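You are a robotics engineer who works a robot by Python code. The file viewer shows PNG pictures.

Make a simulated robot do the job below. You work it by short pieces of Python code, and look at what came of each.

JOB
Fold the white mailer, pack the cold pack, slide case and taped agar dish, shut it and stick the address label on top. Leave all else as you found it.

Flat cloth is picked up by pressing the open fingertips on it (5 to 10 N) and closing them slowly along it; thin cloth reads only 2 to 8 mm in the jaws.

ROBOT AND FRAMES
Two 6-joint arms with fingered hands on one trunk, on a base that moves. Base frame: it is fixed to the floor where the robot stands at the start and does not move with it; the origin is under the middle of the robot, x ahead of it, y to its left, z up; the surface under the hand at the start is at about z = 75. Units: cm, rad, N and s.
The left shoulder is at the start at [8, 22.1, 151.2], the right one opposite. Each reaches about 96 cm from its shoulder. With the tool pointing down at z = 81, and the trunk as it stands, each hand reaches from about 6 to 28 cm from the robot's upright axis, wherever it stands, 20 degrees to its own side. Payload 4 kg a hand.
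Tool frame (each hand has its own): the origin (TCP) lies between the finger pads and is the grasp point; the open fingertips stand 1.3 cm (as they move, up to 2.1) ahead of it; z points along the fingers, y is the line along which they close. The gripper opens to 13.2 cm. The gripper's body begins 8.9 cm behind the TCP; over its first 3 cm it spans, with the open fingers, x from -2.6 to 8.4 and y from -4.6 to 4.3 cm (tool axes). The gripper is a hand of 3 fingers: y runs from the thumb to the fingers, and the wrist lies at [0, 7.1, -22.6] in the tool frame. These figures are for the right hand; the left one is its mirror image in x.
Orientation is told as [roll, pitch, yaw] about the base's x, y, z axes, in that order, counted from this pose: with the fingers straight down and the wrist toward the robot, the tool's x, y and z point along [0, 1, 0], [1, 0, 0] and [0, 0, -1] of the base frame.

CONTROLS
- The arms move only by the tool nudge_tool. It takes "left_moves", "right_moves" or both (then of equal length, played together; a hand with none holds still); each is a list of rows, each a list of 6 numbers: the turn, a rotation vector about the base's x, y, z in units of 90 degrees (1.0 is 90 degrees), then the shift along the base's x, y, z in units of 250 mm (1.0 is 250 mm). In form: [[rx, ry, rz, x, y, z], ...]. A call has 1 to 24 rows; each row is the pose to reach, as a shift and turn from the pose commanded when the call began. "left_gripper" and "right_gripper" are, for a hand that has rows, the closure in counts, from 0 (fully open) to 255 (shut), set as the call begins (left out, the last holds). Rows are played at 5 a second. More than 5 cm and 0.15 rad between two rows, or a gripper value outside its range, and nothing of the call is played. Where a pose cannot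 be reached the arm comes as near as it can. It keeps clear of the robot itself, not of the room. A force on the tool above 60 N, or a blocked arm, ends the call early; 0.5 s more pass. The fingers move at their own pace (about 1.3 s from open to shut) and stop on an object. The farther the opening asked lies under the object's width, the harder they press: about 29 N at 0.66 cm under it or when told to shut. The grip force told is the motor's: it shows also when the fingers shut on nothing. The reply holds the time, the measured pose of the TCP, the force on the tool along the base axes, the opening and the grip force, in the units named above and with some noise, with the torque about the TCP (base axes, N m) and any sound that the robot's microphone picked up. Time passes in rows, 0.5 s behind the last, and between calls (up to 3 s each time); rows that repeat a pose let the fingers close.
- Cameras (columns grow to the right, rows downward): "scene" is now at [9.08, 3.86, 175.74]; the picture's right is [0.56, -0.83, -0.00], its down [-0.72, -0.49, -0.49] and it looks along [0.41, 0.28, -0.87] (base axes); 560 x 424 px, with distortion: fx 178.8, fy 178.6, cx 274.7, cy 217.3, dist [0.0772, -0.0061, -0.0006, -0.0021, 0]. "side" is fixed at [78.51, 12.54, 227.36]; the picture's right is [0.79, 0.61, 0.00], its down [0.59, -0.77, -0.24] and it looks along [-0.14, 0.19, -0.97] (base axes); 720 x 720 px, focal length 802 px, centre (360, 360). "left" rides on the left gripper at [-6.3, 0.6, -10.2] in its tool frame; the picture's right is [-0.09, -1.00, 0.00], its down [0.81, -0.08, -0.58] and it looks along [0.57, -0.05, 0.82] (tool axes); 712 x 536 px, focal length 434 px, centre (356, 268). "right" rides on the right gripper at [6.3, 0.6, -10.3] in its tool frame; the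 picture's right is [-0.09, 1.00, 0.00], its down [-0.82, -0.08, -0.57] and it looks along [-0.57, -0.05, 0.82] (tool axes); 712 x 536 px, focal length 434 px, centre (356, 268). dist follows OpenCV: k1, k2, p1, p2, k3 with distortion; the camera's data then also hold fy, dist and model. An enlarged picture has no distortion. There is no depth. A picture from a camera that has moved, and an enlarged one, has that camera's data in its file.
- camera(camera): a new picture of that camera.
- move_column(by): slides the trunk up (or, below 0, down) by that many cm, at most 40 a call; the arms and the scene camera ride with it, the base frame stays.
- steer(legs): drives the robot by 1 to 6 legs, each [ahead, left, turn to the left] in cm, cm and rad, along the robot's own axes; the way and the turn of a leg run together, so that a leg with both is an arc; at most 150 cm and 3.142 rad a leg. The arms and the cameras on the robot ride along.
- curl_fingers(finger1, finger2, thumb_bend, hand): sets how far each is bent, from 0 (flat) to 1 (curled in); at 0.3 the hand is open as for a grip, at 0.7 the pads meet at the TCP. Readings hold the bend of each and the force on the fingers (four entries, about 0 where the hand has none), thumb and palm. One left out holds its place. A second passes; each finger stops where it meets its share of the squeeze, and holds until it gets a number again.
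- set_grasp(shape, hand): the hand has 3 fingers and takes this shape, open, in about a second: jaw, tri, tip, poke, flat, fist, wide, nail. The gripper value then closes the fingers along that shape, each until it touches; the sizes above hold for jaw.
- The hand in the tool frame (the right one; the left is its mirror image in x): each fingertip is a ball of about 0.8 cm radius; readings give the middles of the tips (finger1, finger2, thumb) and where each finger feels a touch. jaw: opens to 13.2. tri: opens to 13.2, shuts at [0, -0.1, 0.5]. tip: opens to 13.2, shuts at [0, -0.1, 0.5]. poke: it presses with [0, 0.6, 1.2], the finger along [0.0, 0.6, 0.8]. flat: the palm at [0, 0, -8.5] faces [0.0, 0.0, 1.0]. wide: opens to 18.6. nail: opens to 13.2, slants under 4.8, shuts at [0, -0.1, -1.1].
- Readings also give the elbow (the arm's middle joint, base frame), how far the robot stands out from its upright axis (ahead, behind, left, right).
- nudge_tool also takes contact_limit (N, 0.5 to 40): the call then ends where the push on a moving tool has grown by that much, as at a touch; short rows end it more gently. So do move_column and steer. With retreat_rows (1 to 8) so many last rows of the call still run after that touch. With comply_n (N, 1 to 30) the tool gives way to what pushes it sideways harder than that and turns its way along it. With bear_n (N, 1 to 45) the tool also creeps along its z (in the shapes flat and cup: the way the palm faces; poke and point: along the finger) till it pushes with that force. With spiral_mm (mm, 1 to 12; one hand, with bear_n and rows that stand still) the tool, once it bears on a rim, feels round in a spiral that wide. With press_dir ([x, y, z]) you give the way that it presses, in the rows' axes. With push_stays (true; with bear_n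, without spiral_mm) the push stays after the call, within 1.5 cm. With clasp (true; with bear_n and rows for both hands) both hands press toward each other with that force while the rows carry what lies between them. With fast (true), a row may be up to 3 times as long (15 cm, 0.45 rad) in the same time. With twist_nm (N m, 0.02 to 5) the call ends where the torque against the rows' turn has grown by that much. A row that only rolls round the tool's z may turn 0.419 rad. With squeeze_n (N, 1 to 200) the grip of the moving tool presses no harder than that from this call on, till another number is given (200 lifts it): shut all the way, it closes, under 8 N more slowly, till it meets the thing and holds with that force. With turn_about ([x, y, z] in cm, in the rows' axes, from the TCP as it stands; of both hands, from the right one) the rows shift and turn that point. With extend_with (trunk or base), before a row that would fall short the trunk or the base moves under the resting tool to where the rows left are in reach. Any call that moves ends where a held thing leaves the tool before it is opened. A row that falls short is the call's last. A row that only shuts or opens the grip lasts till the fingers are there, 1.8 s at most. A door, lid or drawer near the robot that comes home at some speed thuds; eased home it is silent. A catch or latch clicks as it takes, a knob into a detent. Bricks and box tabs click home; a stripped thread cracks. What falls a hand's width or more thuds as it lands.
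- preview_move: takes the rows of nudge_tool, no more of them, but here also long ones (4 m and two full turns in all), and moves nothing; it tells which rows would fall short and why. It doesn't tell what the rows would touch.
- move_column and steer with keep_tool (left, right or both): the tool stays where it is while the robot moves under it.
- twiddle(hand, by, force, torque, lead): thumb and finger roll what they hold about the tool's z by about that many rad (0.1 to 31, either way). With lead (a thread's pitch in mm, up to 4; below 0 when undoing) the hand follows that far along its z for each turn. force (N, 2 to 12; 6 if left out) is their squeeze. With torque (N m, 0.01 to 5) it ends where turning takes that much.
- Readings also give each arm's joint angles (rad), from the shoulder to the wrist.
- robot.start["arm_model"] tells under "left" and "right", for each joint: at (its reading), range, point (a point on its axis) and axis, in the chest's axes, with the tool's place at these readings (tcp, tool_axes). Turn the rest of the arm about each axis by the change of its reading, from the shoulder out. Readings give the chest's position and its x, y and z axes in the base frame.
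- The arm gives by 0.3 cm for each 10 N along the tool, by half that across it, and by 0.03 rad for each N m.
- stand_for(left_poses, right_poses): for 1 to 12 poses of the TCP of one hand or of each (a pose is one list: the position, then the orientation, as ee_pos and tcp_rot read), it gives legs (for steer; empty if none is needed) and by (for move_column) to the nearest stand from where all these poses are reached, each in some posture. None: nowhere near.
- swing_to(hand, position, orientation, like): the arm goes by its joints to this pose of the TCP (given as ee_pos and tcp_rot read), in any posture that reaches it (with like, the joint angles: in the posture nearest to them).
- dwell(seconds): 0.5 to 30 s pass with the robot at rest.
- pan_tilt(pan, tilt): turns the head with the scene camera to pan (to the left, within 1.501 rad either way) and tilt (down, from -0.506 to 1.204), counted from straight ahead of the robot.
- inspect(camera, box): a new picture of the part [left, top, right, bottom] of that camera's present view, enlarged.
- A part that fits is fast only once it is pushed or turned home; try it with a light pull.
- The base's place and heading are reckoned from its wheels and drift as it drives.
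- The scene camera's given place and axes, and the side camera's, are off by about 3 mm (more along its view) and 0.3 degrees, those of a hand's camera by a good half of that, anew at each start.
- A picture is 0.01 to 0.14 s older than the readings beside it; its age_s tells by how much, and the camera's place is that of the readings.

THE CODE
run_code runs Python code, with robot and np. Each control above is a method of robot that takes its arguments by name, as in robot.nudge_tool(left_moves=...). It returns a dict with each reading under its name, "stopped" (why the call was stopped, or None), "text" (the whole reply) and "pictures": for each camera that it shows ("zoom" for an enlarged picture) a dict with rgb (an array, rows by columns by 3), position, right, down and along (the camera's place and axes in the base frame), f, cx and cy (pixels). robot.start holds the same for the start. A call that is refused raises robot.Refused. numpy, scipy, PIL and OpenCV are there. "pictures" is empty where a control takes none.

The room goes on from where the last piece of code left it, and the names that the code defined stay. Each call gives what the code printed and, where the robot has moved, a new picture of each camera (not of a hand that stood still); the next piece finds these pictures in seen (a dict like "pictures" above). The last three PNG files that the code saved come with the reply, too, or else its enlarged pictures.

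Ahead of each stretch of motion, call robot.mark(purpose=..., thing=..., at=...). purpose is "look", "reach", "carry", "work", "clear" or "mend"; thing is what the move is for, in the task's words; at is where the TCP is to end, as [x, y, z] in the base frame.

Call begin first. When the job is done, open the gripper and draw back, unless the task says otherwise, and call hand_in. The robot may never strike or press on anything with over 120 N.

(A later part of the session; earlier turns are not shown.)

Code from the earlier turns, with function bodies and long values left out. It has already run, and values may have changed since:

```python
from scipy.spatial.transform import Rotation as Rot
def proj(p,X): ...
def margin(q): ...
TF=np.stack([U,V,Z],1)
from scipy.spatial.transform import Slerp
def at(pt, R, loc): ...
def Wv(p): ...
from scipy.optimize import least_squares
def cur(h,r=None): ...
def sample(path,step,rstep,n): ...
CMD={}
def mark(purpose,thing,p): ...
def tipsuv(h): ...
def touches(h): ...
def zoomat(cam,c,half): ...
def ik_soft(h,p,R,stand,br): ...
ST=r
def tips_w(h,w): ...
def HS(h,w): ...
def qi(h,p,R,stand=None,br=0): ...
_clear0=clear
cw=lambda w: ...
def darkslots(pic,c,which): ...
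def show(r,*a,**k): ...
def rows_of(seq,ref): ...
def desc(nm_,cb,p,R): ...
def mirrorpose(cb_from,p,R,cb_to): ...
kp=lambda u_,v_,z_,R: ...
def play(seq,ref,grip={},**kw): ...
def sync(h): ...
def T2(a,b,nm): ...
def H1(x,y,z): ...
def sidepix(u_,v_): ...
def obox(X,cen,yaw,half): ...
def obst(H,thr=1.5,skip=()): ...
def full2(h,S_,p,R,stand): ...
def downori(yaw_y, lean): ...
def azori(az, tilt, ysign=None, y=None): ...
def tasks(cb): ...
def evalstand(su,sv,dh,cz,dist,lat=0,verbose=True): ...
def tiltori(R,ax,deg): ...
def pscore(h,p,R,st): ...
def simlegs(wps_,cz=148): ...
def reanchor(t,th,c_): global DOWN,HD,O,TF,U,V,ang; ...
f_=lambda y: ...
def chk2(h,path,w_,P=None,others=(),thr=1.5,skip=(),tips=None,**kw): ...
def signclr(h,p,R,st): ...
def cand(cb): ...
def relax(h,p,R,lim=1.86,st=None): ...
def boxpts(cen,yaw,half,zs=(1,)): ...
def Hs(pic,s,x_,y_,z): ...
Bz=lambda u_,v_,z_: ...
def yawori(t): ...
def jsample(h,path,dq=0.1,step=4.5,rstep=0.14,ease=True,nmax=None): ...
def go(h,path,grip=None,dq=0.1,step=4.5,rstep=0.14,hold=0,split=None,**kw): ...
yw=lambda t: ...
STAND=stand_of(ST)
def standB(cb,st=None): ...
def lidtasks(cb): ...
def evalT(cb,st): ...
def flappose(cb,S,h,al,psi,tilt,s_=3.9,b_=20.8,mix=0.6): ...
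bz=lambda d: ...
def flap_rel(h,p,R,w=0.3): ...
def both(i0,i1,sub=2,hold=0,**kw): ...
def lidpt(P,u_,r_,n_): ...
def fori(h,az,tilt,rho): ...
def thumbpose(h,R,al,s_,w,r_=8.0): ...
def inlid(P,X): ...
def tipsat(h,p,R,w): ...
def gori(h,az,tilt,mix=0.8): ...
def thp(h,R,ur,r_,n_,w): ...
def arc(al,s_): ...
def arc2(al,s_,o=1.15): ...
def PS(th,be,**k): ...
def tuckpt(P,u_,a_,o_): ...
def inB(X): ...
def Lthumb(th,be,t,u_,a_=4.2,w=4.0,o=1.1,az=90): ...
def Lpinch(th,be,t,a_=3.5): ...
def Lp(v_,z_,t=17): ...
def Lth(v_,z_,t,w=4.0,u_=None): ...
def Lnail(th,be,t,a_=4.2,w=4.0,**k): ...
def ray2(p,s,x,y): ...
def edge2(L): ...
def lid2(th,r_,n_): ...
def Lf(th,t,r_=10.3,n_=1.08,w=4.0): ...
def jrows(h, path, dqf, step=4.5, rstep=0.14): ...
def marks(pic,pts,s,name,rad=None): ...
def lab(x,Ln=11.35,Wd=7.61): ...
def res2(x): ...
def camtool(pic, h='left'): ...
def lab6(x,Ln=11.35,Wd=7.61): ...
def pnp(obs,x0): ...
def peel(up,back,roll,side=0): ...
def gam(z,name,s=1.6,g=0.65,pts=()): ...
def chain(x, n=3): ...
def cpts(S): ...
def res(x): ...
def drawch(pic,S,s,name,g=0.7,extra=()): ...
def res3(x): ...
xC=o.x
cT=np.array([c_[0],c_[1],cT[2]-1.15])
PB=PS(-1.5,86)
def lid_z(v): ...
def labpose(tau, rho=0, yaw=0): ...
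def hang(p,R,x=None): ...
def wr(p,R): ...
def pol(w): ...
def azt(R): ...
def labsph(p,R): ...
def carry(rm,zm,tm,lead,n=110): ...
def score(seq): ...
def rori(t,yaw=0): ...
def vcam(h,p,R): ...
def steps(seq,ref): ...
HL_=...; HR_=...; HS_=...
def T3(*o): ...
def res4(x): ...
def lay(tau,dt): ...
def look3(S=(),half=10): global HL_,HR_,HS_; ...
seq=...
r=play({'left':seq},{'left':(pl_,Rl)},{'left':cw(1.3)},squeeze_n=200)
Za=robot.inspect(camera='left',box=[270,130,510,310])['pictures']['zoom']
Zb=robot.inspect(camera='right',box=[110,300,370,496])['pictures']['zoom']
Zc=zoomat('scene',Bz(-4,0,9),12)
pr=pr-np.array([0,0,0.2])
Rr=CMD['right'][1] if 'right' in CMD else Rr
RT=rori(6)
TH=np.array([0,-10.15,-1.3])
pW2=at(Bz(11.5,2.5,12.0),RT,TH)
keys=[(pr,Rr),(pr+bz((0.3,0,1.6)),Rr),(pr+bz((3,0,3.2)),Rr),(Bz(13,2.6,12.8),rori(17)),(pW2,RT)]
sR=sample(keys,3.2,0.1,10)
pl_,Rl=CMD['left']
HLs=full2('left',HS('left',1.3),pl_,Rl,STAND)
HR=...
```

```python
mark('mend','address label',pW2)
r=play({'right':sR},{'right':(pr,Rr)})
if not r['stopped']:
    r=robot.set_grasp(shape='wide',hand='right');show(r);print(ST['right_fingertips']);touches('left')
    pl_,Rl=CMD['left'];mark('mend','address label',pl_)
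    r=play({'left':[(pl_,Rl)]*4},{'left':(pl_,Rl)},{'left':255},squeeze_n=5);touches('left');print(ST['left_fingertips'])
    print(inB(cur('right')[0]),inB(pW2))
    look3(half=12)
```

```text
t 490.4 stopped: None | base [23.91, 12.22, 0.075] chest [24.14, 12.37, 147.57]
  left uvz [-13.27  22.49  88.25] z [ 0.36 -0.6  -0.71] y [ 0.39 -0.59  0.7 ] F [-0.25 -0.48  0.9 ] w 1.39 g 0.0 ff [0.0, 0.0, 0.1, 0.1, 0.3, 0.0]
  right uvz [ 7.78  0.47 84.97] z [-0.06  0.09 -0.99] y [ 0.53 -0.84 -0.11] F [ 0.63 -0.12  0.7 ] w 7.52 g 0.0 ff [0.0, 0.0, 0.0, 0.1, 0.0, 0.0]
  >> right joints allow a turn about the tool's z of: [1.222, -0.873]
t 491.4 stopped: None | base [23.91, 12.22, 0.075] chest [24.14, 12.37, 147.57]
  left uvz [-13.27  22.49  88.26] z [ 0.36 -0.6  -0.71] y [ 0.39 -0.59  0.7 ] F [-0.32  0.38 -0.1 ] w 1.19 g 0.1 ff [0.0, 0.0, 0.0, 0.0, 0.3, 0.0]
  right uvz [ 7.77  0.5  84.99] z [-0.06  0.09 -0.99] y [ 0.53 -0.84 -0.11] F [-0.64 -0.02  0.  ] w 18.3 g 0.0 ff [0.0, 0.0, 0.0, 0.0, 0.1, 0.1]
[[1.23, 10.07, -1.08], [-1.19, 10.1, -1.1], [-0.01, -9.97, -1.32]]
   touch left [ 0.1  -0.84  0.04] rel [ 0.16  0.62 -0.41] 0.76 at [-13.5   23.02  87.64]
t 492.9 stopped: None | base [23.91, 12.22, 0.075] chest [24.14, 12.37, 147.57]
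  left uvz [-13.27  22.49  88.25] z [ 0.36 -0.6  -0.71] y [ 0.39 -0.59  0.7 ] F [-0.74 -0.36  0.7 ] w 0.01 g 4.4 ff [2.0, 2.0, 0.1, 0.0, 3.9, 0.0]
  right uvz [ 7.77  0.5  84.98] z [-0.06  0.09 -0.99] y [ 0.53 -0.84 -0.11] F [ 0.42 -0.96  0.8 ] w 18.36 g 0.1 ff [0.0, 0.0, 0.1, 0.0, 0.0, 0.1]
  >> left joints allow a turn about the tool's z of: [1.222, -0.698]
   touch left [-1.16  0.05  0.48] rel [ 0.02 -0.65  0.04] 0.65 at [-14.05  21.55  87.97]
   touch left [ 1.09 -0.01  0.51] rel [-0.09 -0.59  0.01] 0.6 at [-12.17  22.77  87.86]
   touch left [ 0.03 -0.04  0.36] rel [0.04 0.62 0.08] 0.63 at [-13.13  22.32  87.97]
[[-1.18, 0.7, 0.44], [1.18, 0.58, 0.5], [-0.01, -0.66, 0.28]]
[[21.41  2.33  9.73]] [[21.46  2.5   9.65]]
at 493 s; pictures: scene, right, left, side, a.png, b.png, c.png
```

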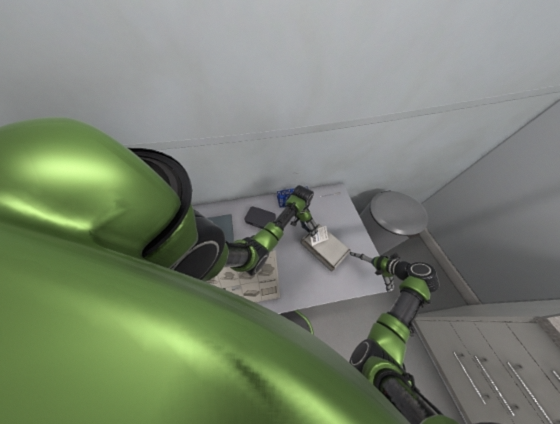

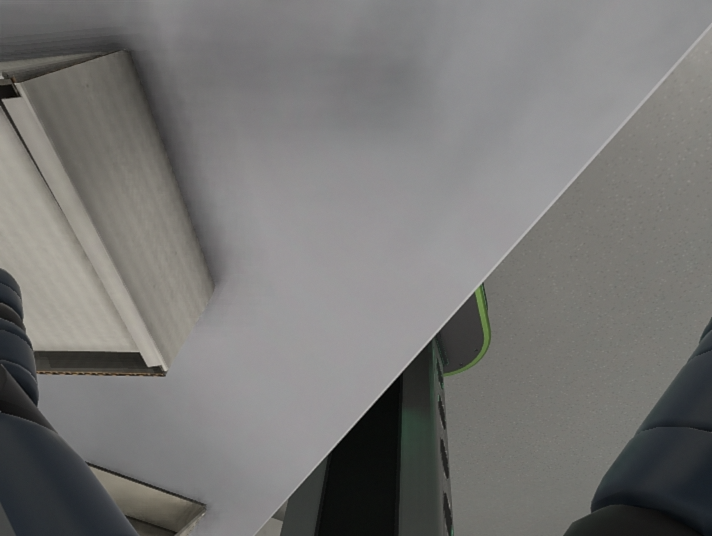

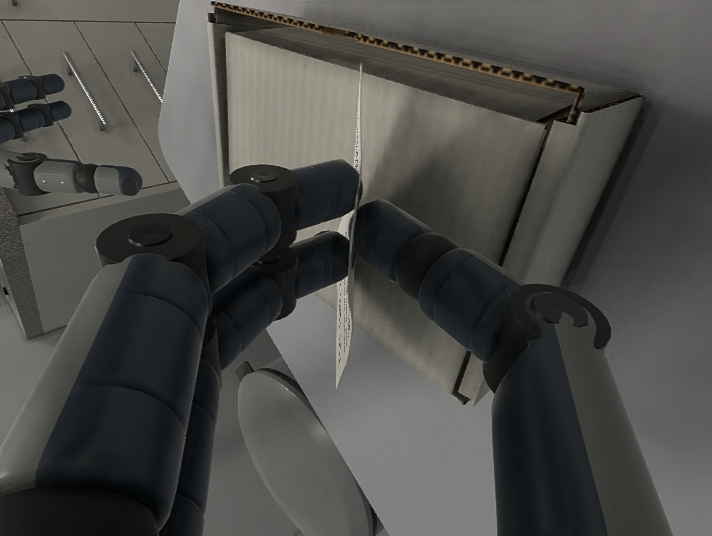

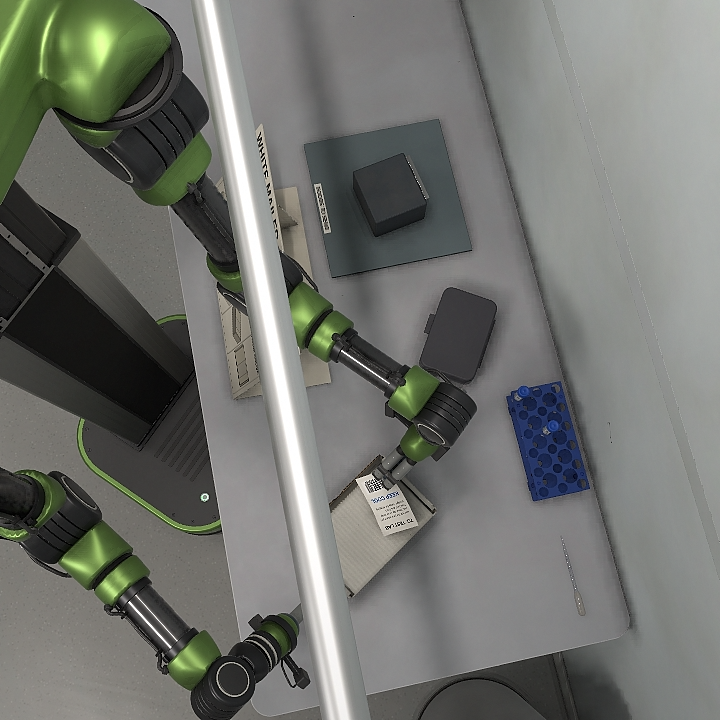

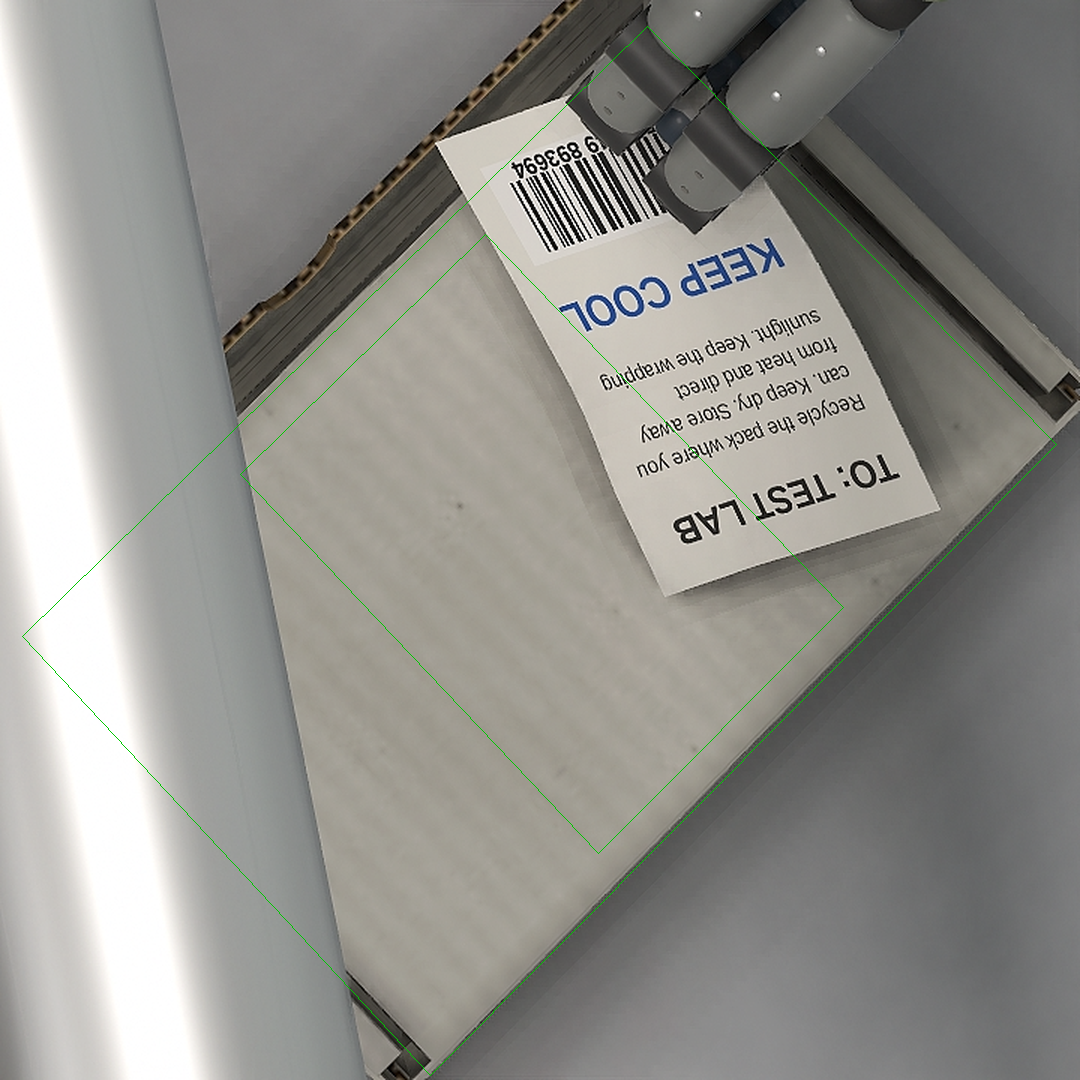

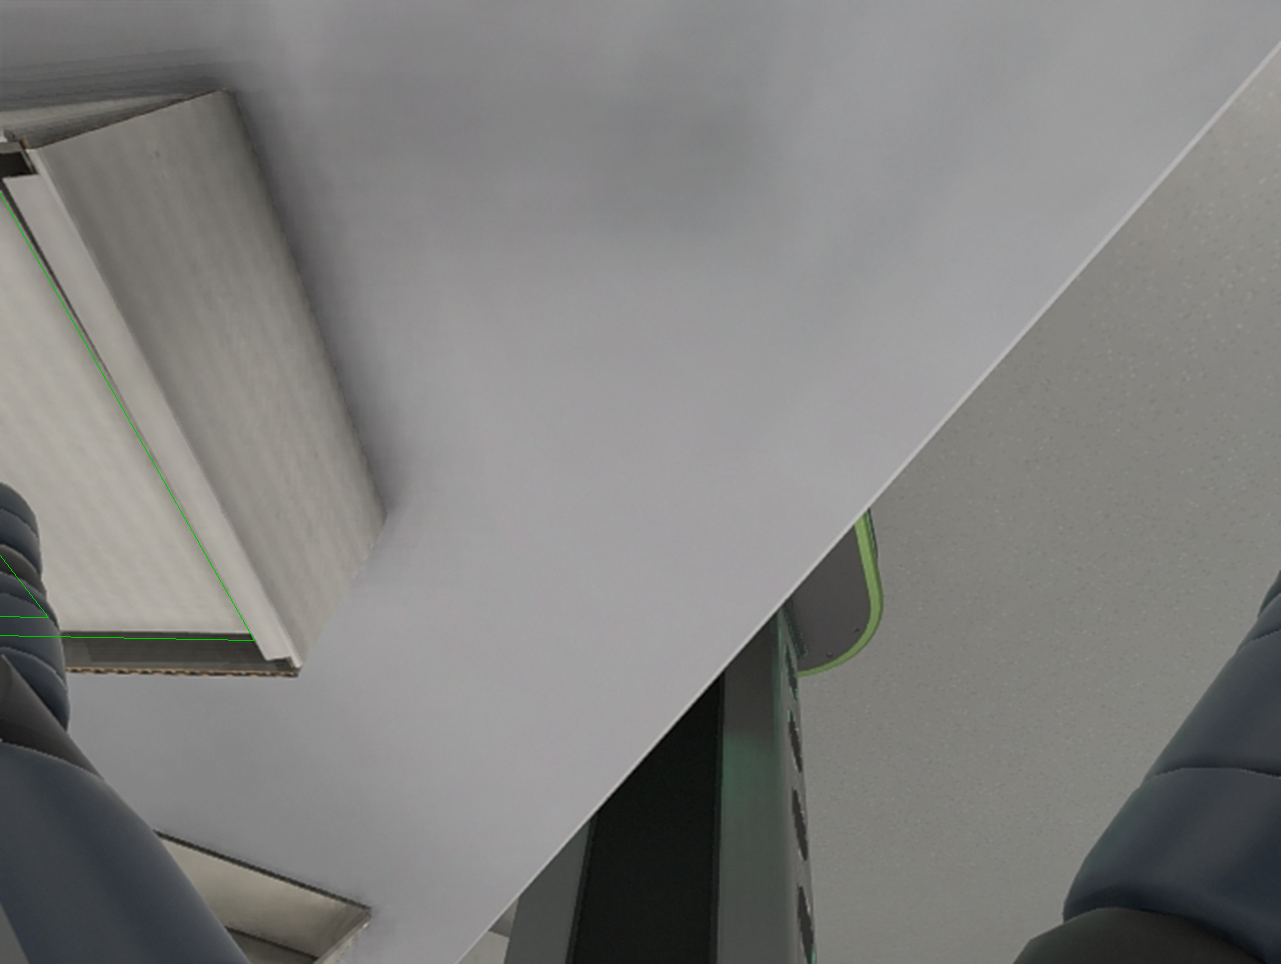

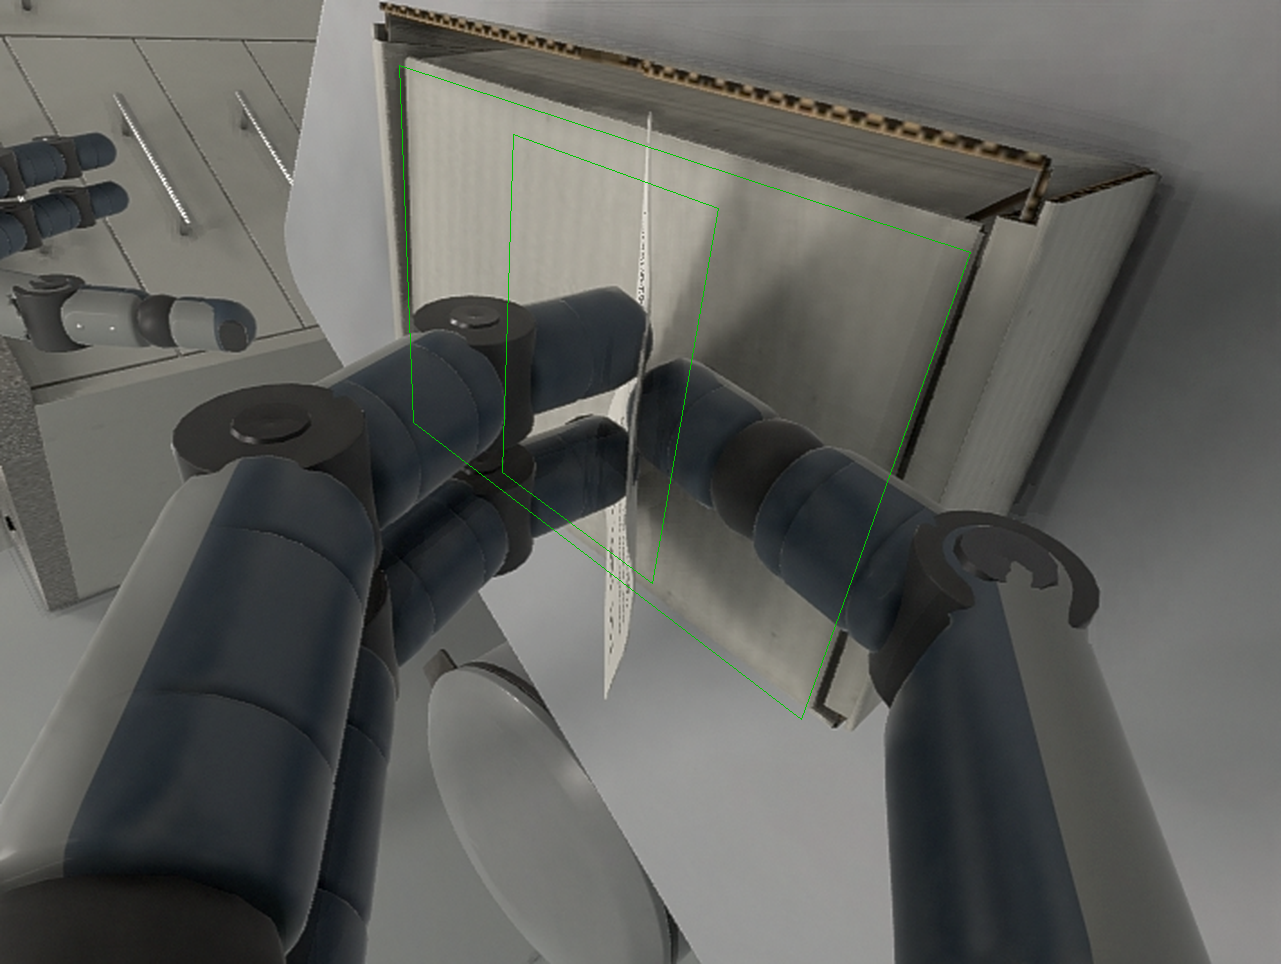

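```python
Zc=zoomat('scene',Bz(-4,0,9),11);gam(Zc,'a.png',2.0,0.8,pts=[Bz(-9.7,7,6.5),Bz(-9.7,-6,6.15)]+list(tipsuv('left')))
print('FL',T3((HL_,1.8,650,111),(HS_,1.5,436,143)))
print('NR',T3((HL_,1.8,607,699),(HS_,1.5,939,511)))
print('NL',inB(Hs(HS_,1.5,666,597,75.25+6.45)))
for nm,x_,y_,z_ in (('lid BL',1053,440,6.45),('lid BR',420,1068,6.45),('front edge',240,409,6.15),('front edge',455,203,6.15),('back edge',1080,420,6.5),('back edge',440,1066,6.5)): print(nm,inB(Hs(HS_,1.5,x_,y_,75.25+z_))[0])
for nm,x_,y_,z_ in (('lid FR',408,58,6.15),('lid FL',980,228,6.15),('lid BL',813,706,6.45)): print(nm,'by L',inB(Hs(HL_,1.8,x_,y_,75.25+z_))[0])
print('lid FR by R',inB(Hs(HR_,1.8,250,633,75.25+6.15))[0])
Zd=zoomat('side',Bz(-6,-3,10),6);gam(Zd,'b.png',1.5,0.8,pts=list(tipsuv('left')))
```

```text
FL (array([-4.23, -7.34,  9.29]), [0.12, 0.12])
NR (array([-6.38,  6.04, 10.81]), [0.11, 0.11])
NL [[-1.14  3.31  6.45]]
lid BL [-9.73  6.88  6.45]
lid BR [9.75 6.73 6.45]
front edge [ 2.81 -6.25  6.15]
front edge [-3.81 -6.18  6.15]
back edge [-10.47   6.99   6.5 ]
back edge [9.4 7.  6.5]
lid FR by L [ 9.28 -6.28  6.15]
lid FL by L [-9.69 -6.44  6.15]
lid BL by L [-9.85  6.35  6.45]
lid FR by R [ 9.61 -5.8   6.15]
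at 493 s; pictures: a.png, b.png
```

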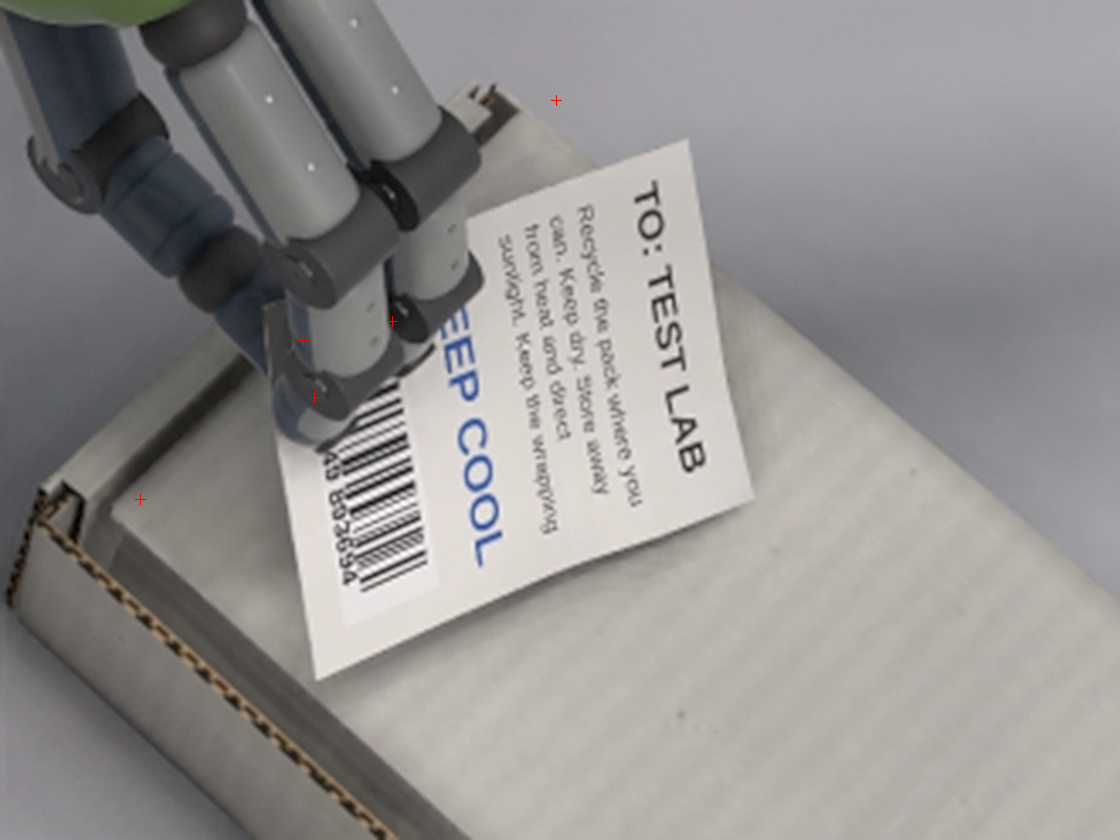

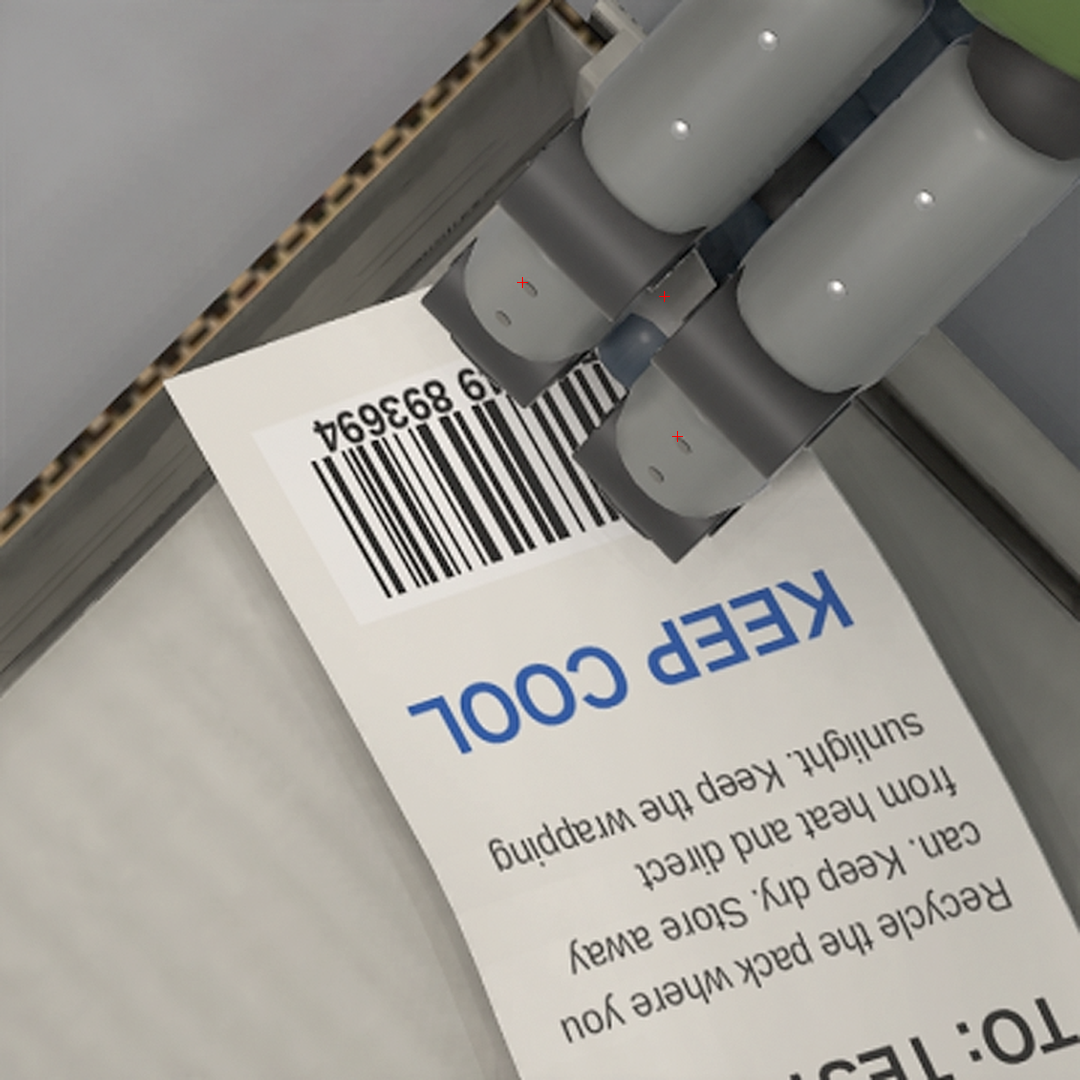

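```python
c_=Bz(0.0,-0.13,0);cT=np.array([c_[0],c_[1],cT[2]-0.3]);yb=cT[2];PB=PS(-1.5,86)
tg=[[Bz(a,b,lid_z(b)) for a,b in ((-3.8,-5.25),(3.8,-5.25),(3.8,6.15),(-3.8,6.15))],[Bz(a,b,lid_z(b)) for a,b in ((-9.7,-6.05),(9.7,-6.05),(9.7,7),(-9.7,7))]]
pm,Rm=cur('left');pc,Rc=CMD['left'];pm=(pm+pc)/2;Rt=TF.T@Rc
obs2=[(HS_,1.5,'FL',436,143),(HS_,1.5,'NL',666,597),(HS_,1.5,'NR',939,511),(HL_,1.8,'FL',650,111),(HL_,1.8,'NR',607,699),(Zc,2,'FL',316,680),(Zc,2,'NL',753,499),(Zc,2,'NR',688,140),(Zc,2,'FR',263,306)]
def res5(x):
    C=cpts(chain(x[:10]));o=[]
    for pic,s,k,a,b in obs2:
        X=Wv(pm+Rt@C[k]);dep=(X-pic['position'])@pic['along'];e=(proj(pic,X)[0]+.5-np.array([a,b])/s)*dep/pic['f']
        o+=list(e+(x[10:12] if pic is Zc else 0))
    Rk=Rot.from_rotvec(x[3:6]).as_matrix()
    return np.r_[o,inB(pm+Rt@C['NL'])[0][2]-6.45,(np.array([0,0,0.42])-x[:3])@Rk[:,1],1.5*x[6:10],3*Rk[0,1]]
o=least_squares(res5,np.r_[-1.2,0.2,-1.2,0.1,-0.38,0,0,0,0,0,0,0]);xE=o.x[:10]
print('FR',xE[:3],'rot',np.degrees(xE[3:6]),'bend',np.degrees(xE[6:8]),'twist',np.degrees(xE[8:10]),o.x[10:]);print(o.fun[:18].reshape(-1,2).T,o.fun[18:])
Rs=Rot.from_rotvec(xE[3:6]).as_matrix();print('pinch on label (along, normal, across)',(np.array([0,0,0.42])-xE[:3])@Rs)
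print({k:inB(pm+Rt@v)[0] for k,v in cpts(chain(xE)).items()})
xC_old=xC.copy();xC=np.r_[xE[:6],np.radians([16.3,4.5]),0,0]
S0=chain(np.r_[xC[:6],0,0,0,0]);foot=(S0[0,1]+S0[2,2])/2
for tau in (42,46,50):
    R_=labpose(tau);pT=at(Bz(3.8,0.45,6.3),R_,foot);H=full2('left',HS('left',0.01),pT,R_,STAND)
    print(tau,azt(R_),inB(pT)[0],qi('left',pT,R_),'sign %.1f'%signclr('left',pT,R_,STAND),sorted(_clear0(H,PB,(),3).items(),key=lambda kv:kv[1])[:3])
```

```text
FR [-0.6   0.05 -1.46] rot [ -1.57 -21.23  -0.15] bend [-0.74 -0.38] twist [-1.49 -1.43] [-0.23  0.09]
[[-0.12 -0.12 -0.03  0.06  0.03  0.03  0.04  0.04 -0.11]
 [-0.05 -0.01 -0.    0.1   0.21  0.02  0.02 -0.03 -0.02]] [-0.12 -0.09 -0.02 -0.01 -0.04 -0.04  0.02]
pinch on label (along, normal, across) [ 1.24 -0.09  1.53]
{'FR': array([-9.32, -4.42, 14.06]), 'FL': array([-4.17, -7.25,  9.21]), 'NL': array([-1.07,  3.34,  6.33]), 'NR': array([-6.48,  6.16, 10.89]), 'kL': array([-3.17, -3.72,  8.21]), 'kR': array([-8.39, -0.89, 12.99])}
42 (np.float64(-29.09313779373702), np.float64(39.39003860921719)) [-1.07 -4.25 10.47] q [-0.19 -0.05  1.59  0.09 -1.24 -1.36] m 0.77 D 56 wd 36 sign 1.5 [('thtip-lid', 2.5), ('th-lid', 2.6), ('th-front', 2.9)]
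46 (np.float64(-27.25185749822023), np.float64(42.851232586186924)) [-0.76 -4.26 10.8 ] q [-0.24 -0.05  1.62  0.   -1.27 -1.31] m 0.74 D 55 wd 36 sign 2.2 [('thtip-lid', 2.9)]
50 (np.float64(-25.06899514674537), np.float64(46.24011886546628)) [-0.42 -4.27 11.11] q [-0.29 -0.05  1.65 -0.08 -1.3  -1.26] m 0.71 D 54 wd 36 sign 2.9 []
at 493 s; pictures: none, as the robot has not moved
```

```python
RH=labpose(47);pT=at(Bz(3.8,0.45,6.3),RH,foot);pH=pT+bz((2.0,0.2,3.6))
sl_=Slerp([0,1],Rot.from_matrix([Rc,RH]))
keys=[(pc,Rc),(pc+bz((0.1,0,1.3)),sl_(0.1).as_matrix()),(pc+bz((1.5,-0.05,2.5)),sl_(0.4).as_matrix()),(pc+bz((5,-0.15,2.6)),sl_(0.8).as_matrix()),(pH,RH)]
seq=sample(keys,1.6,0.07,10)
HR=full2('right',HS('right',18.6),*cur('right'),STAND)
for p,R in seq:
    H=full2('left',HS('left',0.01),p,R,STAND);X=inB(hang(p,R).reshape(-1,3));Xw=hang(p,R).reshape(-1,3)
    print(inB(p)[0],'label low %.1f'%(X[:,2].min()-6.45),'to R %.1f'%(np.linalg.norm(Xw[:,None]-HR[1][None],axis=2)-HR[2][None]).min(),'sign %.1f'%signclr('left',p,R,STAND),'m %.2f'%margin(ik_soft('left',Wv(p),R,STAND,0)[0]))
if min(signclr('left',p,R,STAND) for p,R in seq)>2:
    mark('mend','address label',pH)
    r=play({'left':seq},{'left':(pc,Rc)});touches('left');print(ST['left_fingertips'])
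    Sw=hang(*CMD['left']);look3(Sw,11)
    Zc=zoomat('scene',Bz(1,0,9),11);drawch(Zc,Sw,2.0,'b.png',0.8,tg)
```

```text
[-8.22 -3.92 13.71] label low -0.8 to R 14.5 sign 4.0 m 0.36
[-7.76 -3.93 14.61] label low 0.3 to R 13.8 sign 4.0 m 0.37
[-7.07 -3.96 15.21] label low 1.3 to R 13.1 sign 4.0 m 0.39
[-6.02 -3.99 15.48] label low 1.9 to R 12.2 sign 4.1 m 0.43
[-4.72 -4.03 15.51] label low 2.3 to R 11.1 sign 4.2 m 0.47
[-3.41 -4.06 15.55] label low 2.8 to R 10.0 sign 4.3 m 0.52
[-2.08 -4.07 15.27] label low 2.7 to R 8.8 sign 4.4 m 0.55
[-0.75 -4.06 14.96] label low 2.5 to R 7.7 sign 4.5 m 0.58
[ 0.59 -4.06 14.65] label low 2.4 to R 6.6 sign 4.6 m 0.61
[ 1.32 -4.06 14.48] label low 2.3 to R 6.0 sign 4.6 m 0.63
t 495.8 stopped: None | base [23.91, 12.22, 0.075] chest [24.17, 12.52, 147.51]
  left uvz [-8.51 14.08 89.79] z [ 0.65 -0.33 -0.69] y [ 0.39 -0.64  0.67] F [ 0.69 -1.12  0.3 ] w 0.01 g 5.0 ff [2.0, 2.0, 0.0, 0.0, 3.8, 0.0]
  right uvz [ 7.78  0.48 84.98] z [-0.06  0.09 -0.99] y [ 0.53 -0.84 -0.11] F [-0.52 -1.09 -0.1 ] w 18.36 g 0.0 ff [0.0, 0.0, 0.0, 0.0, 0.0, 0.1]
  >> left joints allow a turn about the tool's z of: [1.222, -4.538]
   touch left [-1.22 -0.01  0.49] rel [-0.04 -0.71  0.05] 0.71 at [-9.   13.07 89.09]
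   touch left [ 1.11 -0.02  0.48] rel [-0.07 -0.6  -0.02] 0.6 at [-7.48 14.71 89.77]
   touch left [-0.02  0.04  0.4 ] rel [-0.06  0.7  -0.02] 0.7 at [-8.25 13.91 89.54]
[[-1.18, 0.7, 0.44], [1.18, 0.58, 0.5], [0.04, -0.66, 0.42]]
at 496 s; pictures: scene, left, side, a.png, c.png, b.png
```

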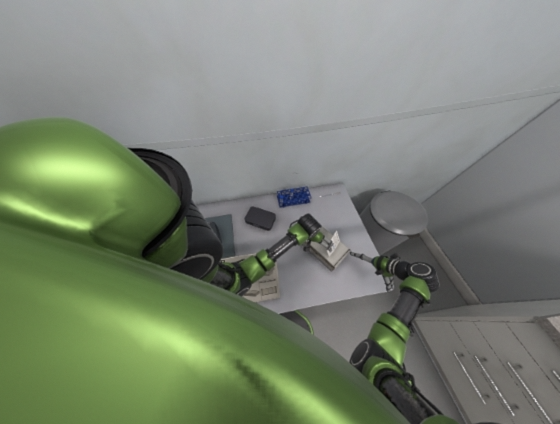

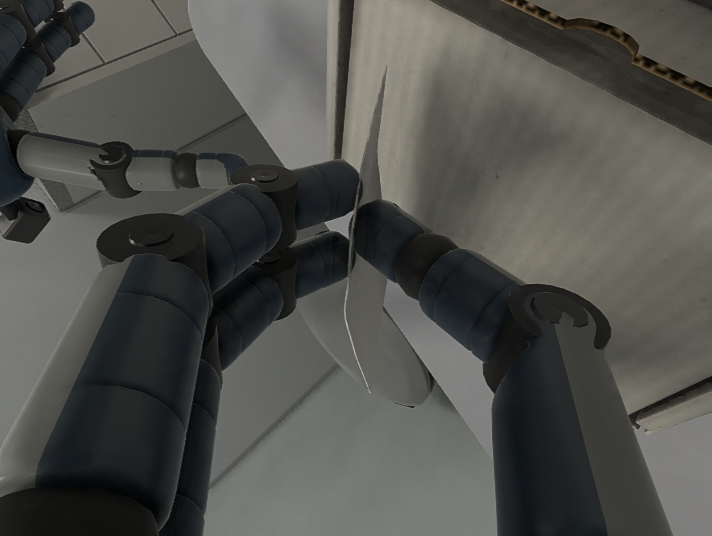

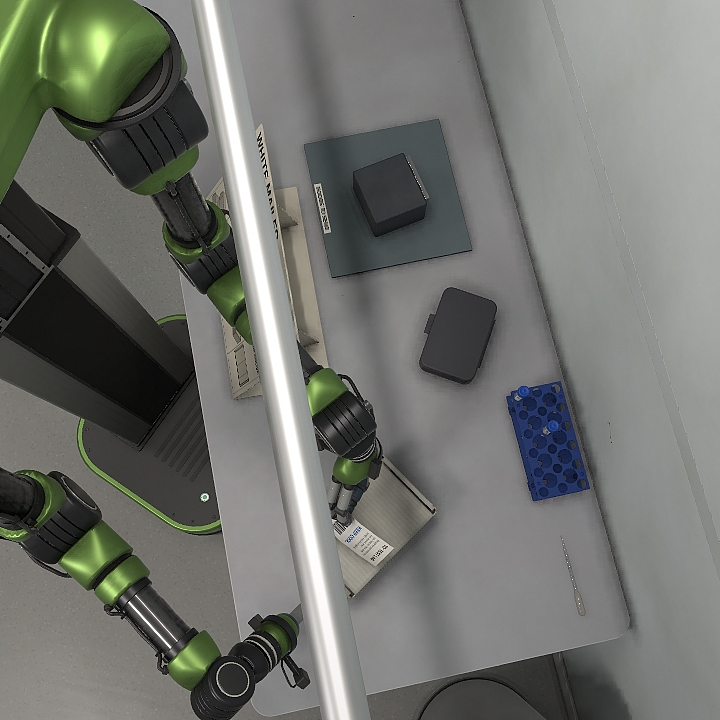

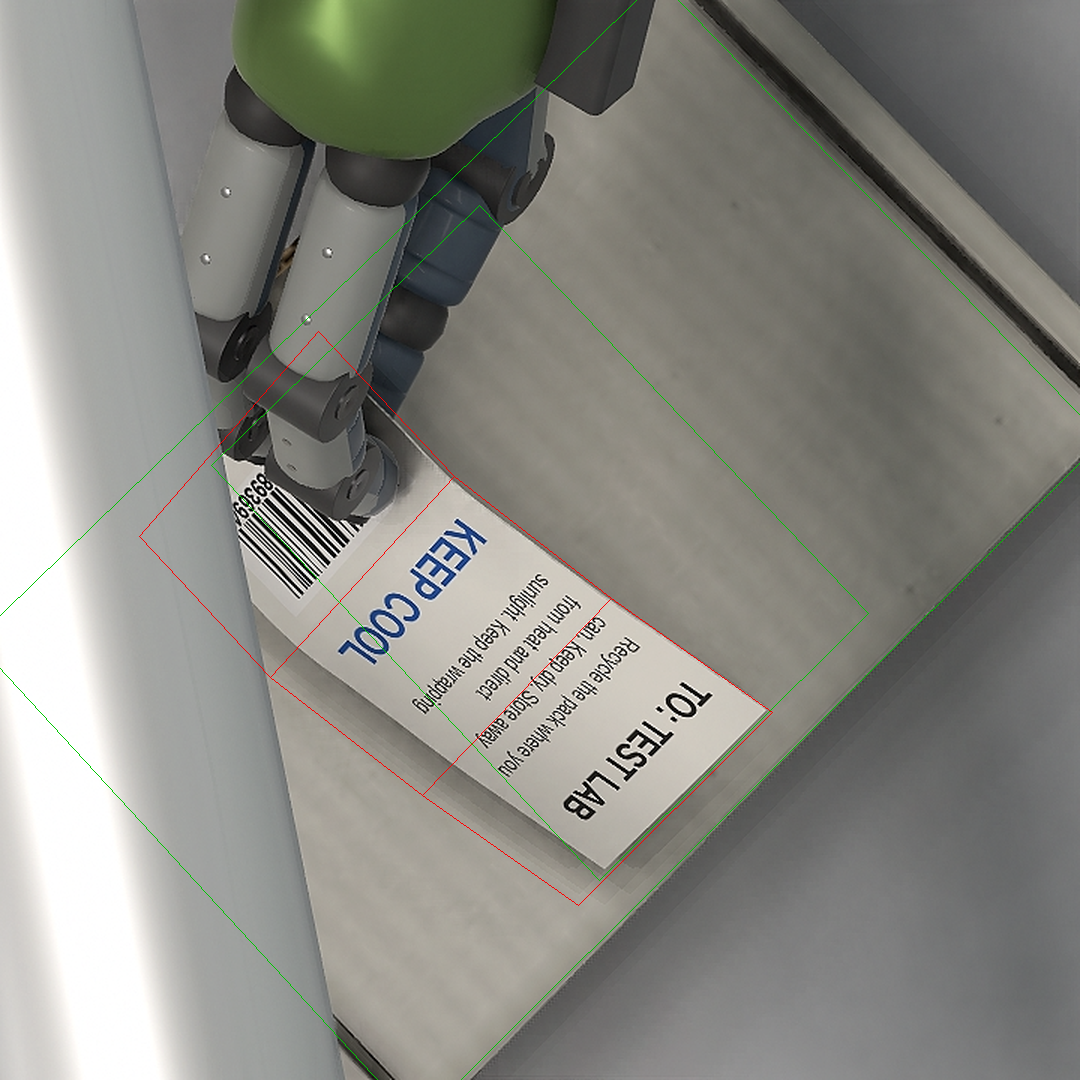

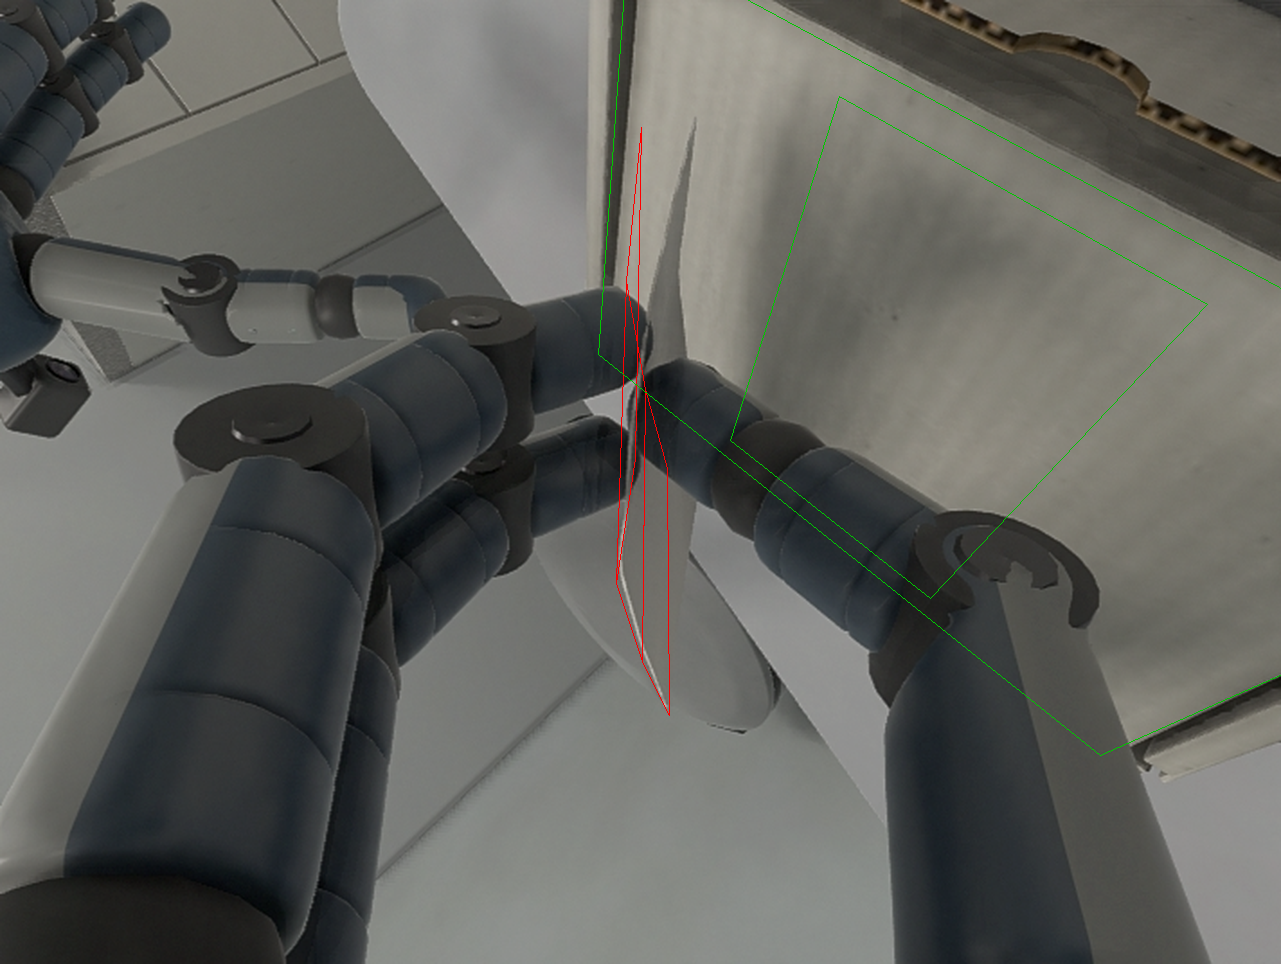

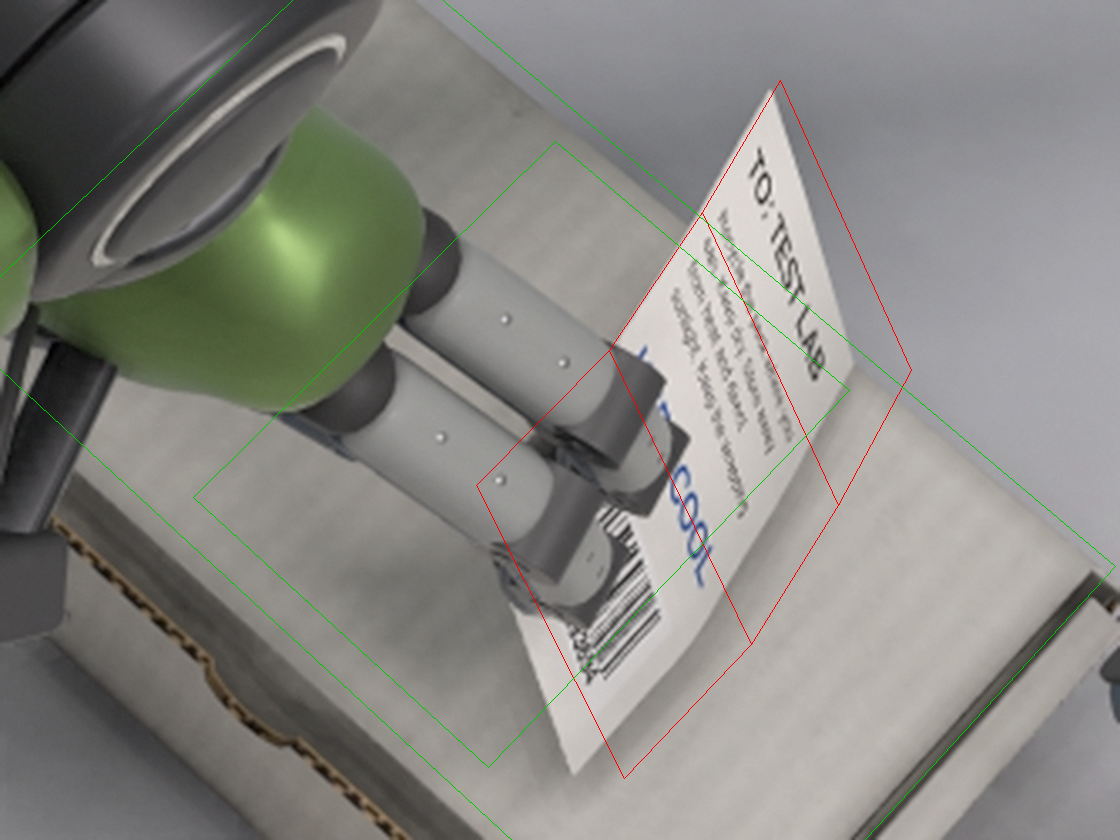

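```python
ox,oy=10,-9
FLb,e1_=T3((Zc,2,573+ox,776+oy),(HL_,1.8,696,117));NLb,e2_=T3((Zc,2,857+ox,365+oy),(HS_,1.5,605,868));NRb,e3_=T3((HL_,1.8,667,710),(HS_,1.5,767,709),(Zc,2,771+ox,88+oy))
print('FL',FLb,e1_,'NL',NLb,e2_,'NR',NRb,e3_);print({k:inB(v)[0] for k,v in cpts(Sw).items()})
pc,Rc=CMD['left'];Rt=TF.T@Rc
HING=(S0[0,0]+S0[0,1])/2+Rs[:,0]*1.9   # middle of the centre crease of the held row, tool frame
hb=inB(pc+Rt@HING)[0];print('crease',hb,'pinch',inB(pc+Rt@np.array([0,0,.42]))[0])
FRb=inB(pc+Rt@S0[0,0])[0];h0_=inB(pc+Rt@(S0[0,0]+S0[0,1])/2)[0];print('end crease',h0_,'to FL',FLb-h0_,np.linalg.norm(FLb-h0_))
d=NRb-NLb;print('free end across',d,np.linalg.norm(d),'foot',NLb-FLb,np.linalg.norm(NLb-FLb))
```

```text
FL [ 5.14 -5.19  9.02] [0.07, 0.07] NL [3.6  6.01 8.31] [0.04, 0.04] NR [-0.7   5.94 14.35] [0.09, 0.05, 0.1]
{'FR': array([ 0.6 , -5.17, 15.34]), 'FL': array([ 5.8 , -5.05,  9.77]), 'NL': array([4.45, 6.15, 8.77]), 'NR': array([-0.75,  6.02, 14.34]), 'kL': array([ 5.8 , -1.25,  9.86]), 'kR': array([ 0.6 , -1.38, 15.43])}
crease [ 3.2  -3.21 12.6 ] pinch [ 1.58 -3.9  14.19]
end crease [ 3.2  -5.11 12.56] to FL [ 1.93 -0.08 -3.54] 4.030456302635693
free end across [-4.3  -0.07  6.05] 7.420464018826888 foot [-1.54 11.2  -0.71] 11.32986955094487
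at 496 s; pictures: none, as the robot has not moved
```

```python
def crease(u_,z_,dt,dv=0):
    R=Rot.from_rotvec(TF@bz((0,1,0))*np.radians(dt)).as_matrix()@Rc
    return at(Bz(u_,hb[1]-0.05+dv,z_+0.03),R,HING),R
ks=[(3.25,12.1,0,0.05),(3.38,11.3,0,0.15),(3.38,10.6,0,0.2),(2.7,10.1,0,0.12),(1.96,9.56,0,0)]+[(3.8-3.8*np.cos(np.radians(a)),6.26+3.8*np.sin(np.radians(a)),dt,0) for a,dt in ((49,1.5),(37,3.5),(25,5.5),(14,7.5),(6,8.7),(2.5,9))]
seq=[crease(*k) for k in ks]
for p,R in seq:
    H=full2('left',HS('left',0.01),p,R,STAND);X=inB(H[1]);i=[j for j,n_ in enumerate(H[0]) if n_.startswith('th')];hgt=(X[i,2]-H[2][i]-6.2)
    print(inB(p)[0],'tilt %.0f'%azt(R)[1],'thumb low %.2f (%d)'%(hgt.min(),hgt.argmin()),'sign %.1f'%signclr('left',p,R,STAND),sorted(_clear0(H,PB,(),2).items(),key=lambda kv:kv[1])[:3])
if min(signclr('left',p,R,STAND) for p,R in seq)>2 and hgt.min()>0.45:
    mark('carry','address label',seq[-1][0])
    r=play({'left':seq},{'left':(pc,Rc)},contact_limit=7);touches('left');print(ST['left_fingertips'])
    look3((),9);Zc=zoomat('scene',Bz(0,0,7),9);drawch(Zc,(),2.0,'b.png',0.8,tg)
```

```text
[ 1.37 -4.06 14.01] tilt 44 thumb low 6.12 (10) sign 4.4 []
[ 1.5  -3.96 13.21] tilt 44 thumb low 5.32 (10) sign 4.1 []
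[ 1.5  -3.91 12.51] tilt 44 thumb low 4.62 (10) sign 3.7 []
[ 0.82 -3.99 12.01] tilt 44 thumb low 4.12 (10) sign 3.3 []
[ 0.08 -4.11 11.47] tilt 44 thumb low 3.58 (10) sign 2.8 []
[-0.52 -4.11 11.08] tilt 45 thumb low 3.21 (10) sign 2.7 []
[-0.99 -4.11 10.57] tilt 47 thumb low 2.70 (10) sign 2.6 []
[-1.33 -4.11  9.95] tilt 48 thumb low 2.10 (10) sign 2.5 []
[-1.5  -4.11  9.32] tilt 50 thumb low 1.49 (10) sign 2.3 [('thtip-lid', 1.5), ('th-lid', 1.8)]
[-1.55 -4.11  8.83] tilt 51 thumb low 1.01 (10) sign 2.2 [('thtip-lid', 1.0), ('th-lid', 1.3), ('f1tip-lid', 1.6)]
[-1.56 -4.11  8.6 ] tilt 51 thumb low 0.79 (10) sign 2.2 [('thtip-lid', 0.8), ('th-lid', 1.1), ('f1tip-lid', 1.3)]
t 499.3 stopped: None | base [23.91, 12.22, 0.075] chest [24.18, 12.52, 147.51]
  left uvz [-9.97 16.54 83.88] z [ 0.59 -0.23 -0.78] y [ 0.44 -0.72  0.54] F [ 0.49  0.81 -0.6 ] w 0.01 g 5.2 ff [2.1, 2.1, 0.0, 0.1, 3.8, 0.0]
  right uvz [ 7.79  0.49 84.97] z [-0.06  0.09 -0.99] y [ 0.53 -0.84 -0.11] F [ 0.21 -0.09  0.4 ] w 18.36 g 0.2 ff [0.0, 0.0, 0.1, 0.1, 0.0, 0.0]
  >> left joints allow a turn about the tool's z of: [1.222, -4.538]
   touch left [-1.18  0.02  0.59] rel [ 0.07 -0.61  0.06] 0.62 at [-10.42  15.62  83.05]
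   touch left [ 1.15 -0.13  0.5 ] rel [-0.03 -0.71  0.  ] 0.71 at [-8.95 17.28 83.79]
   touch left [-0.04 -0.08  0.48] rel [0.06 0.72 0.15] 0.74 at [-9.75 16.47 83.45]
[[-1.25, 0.63, 0.53], [1.18, 0.58, 0.5], [-0.1, -0.8, 0.33]]
at 499 s; pictures: scene, left, side, a.png, c.png, b.png
```

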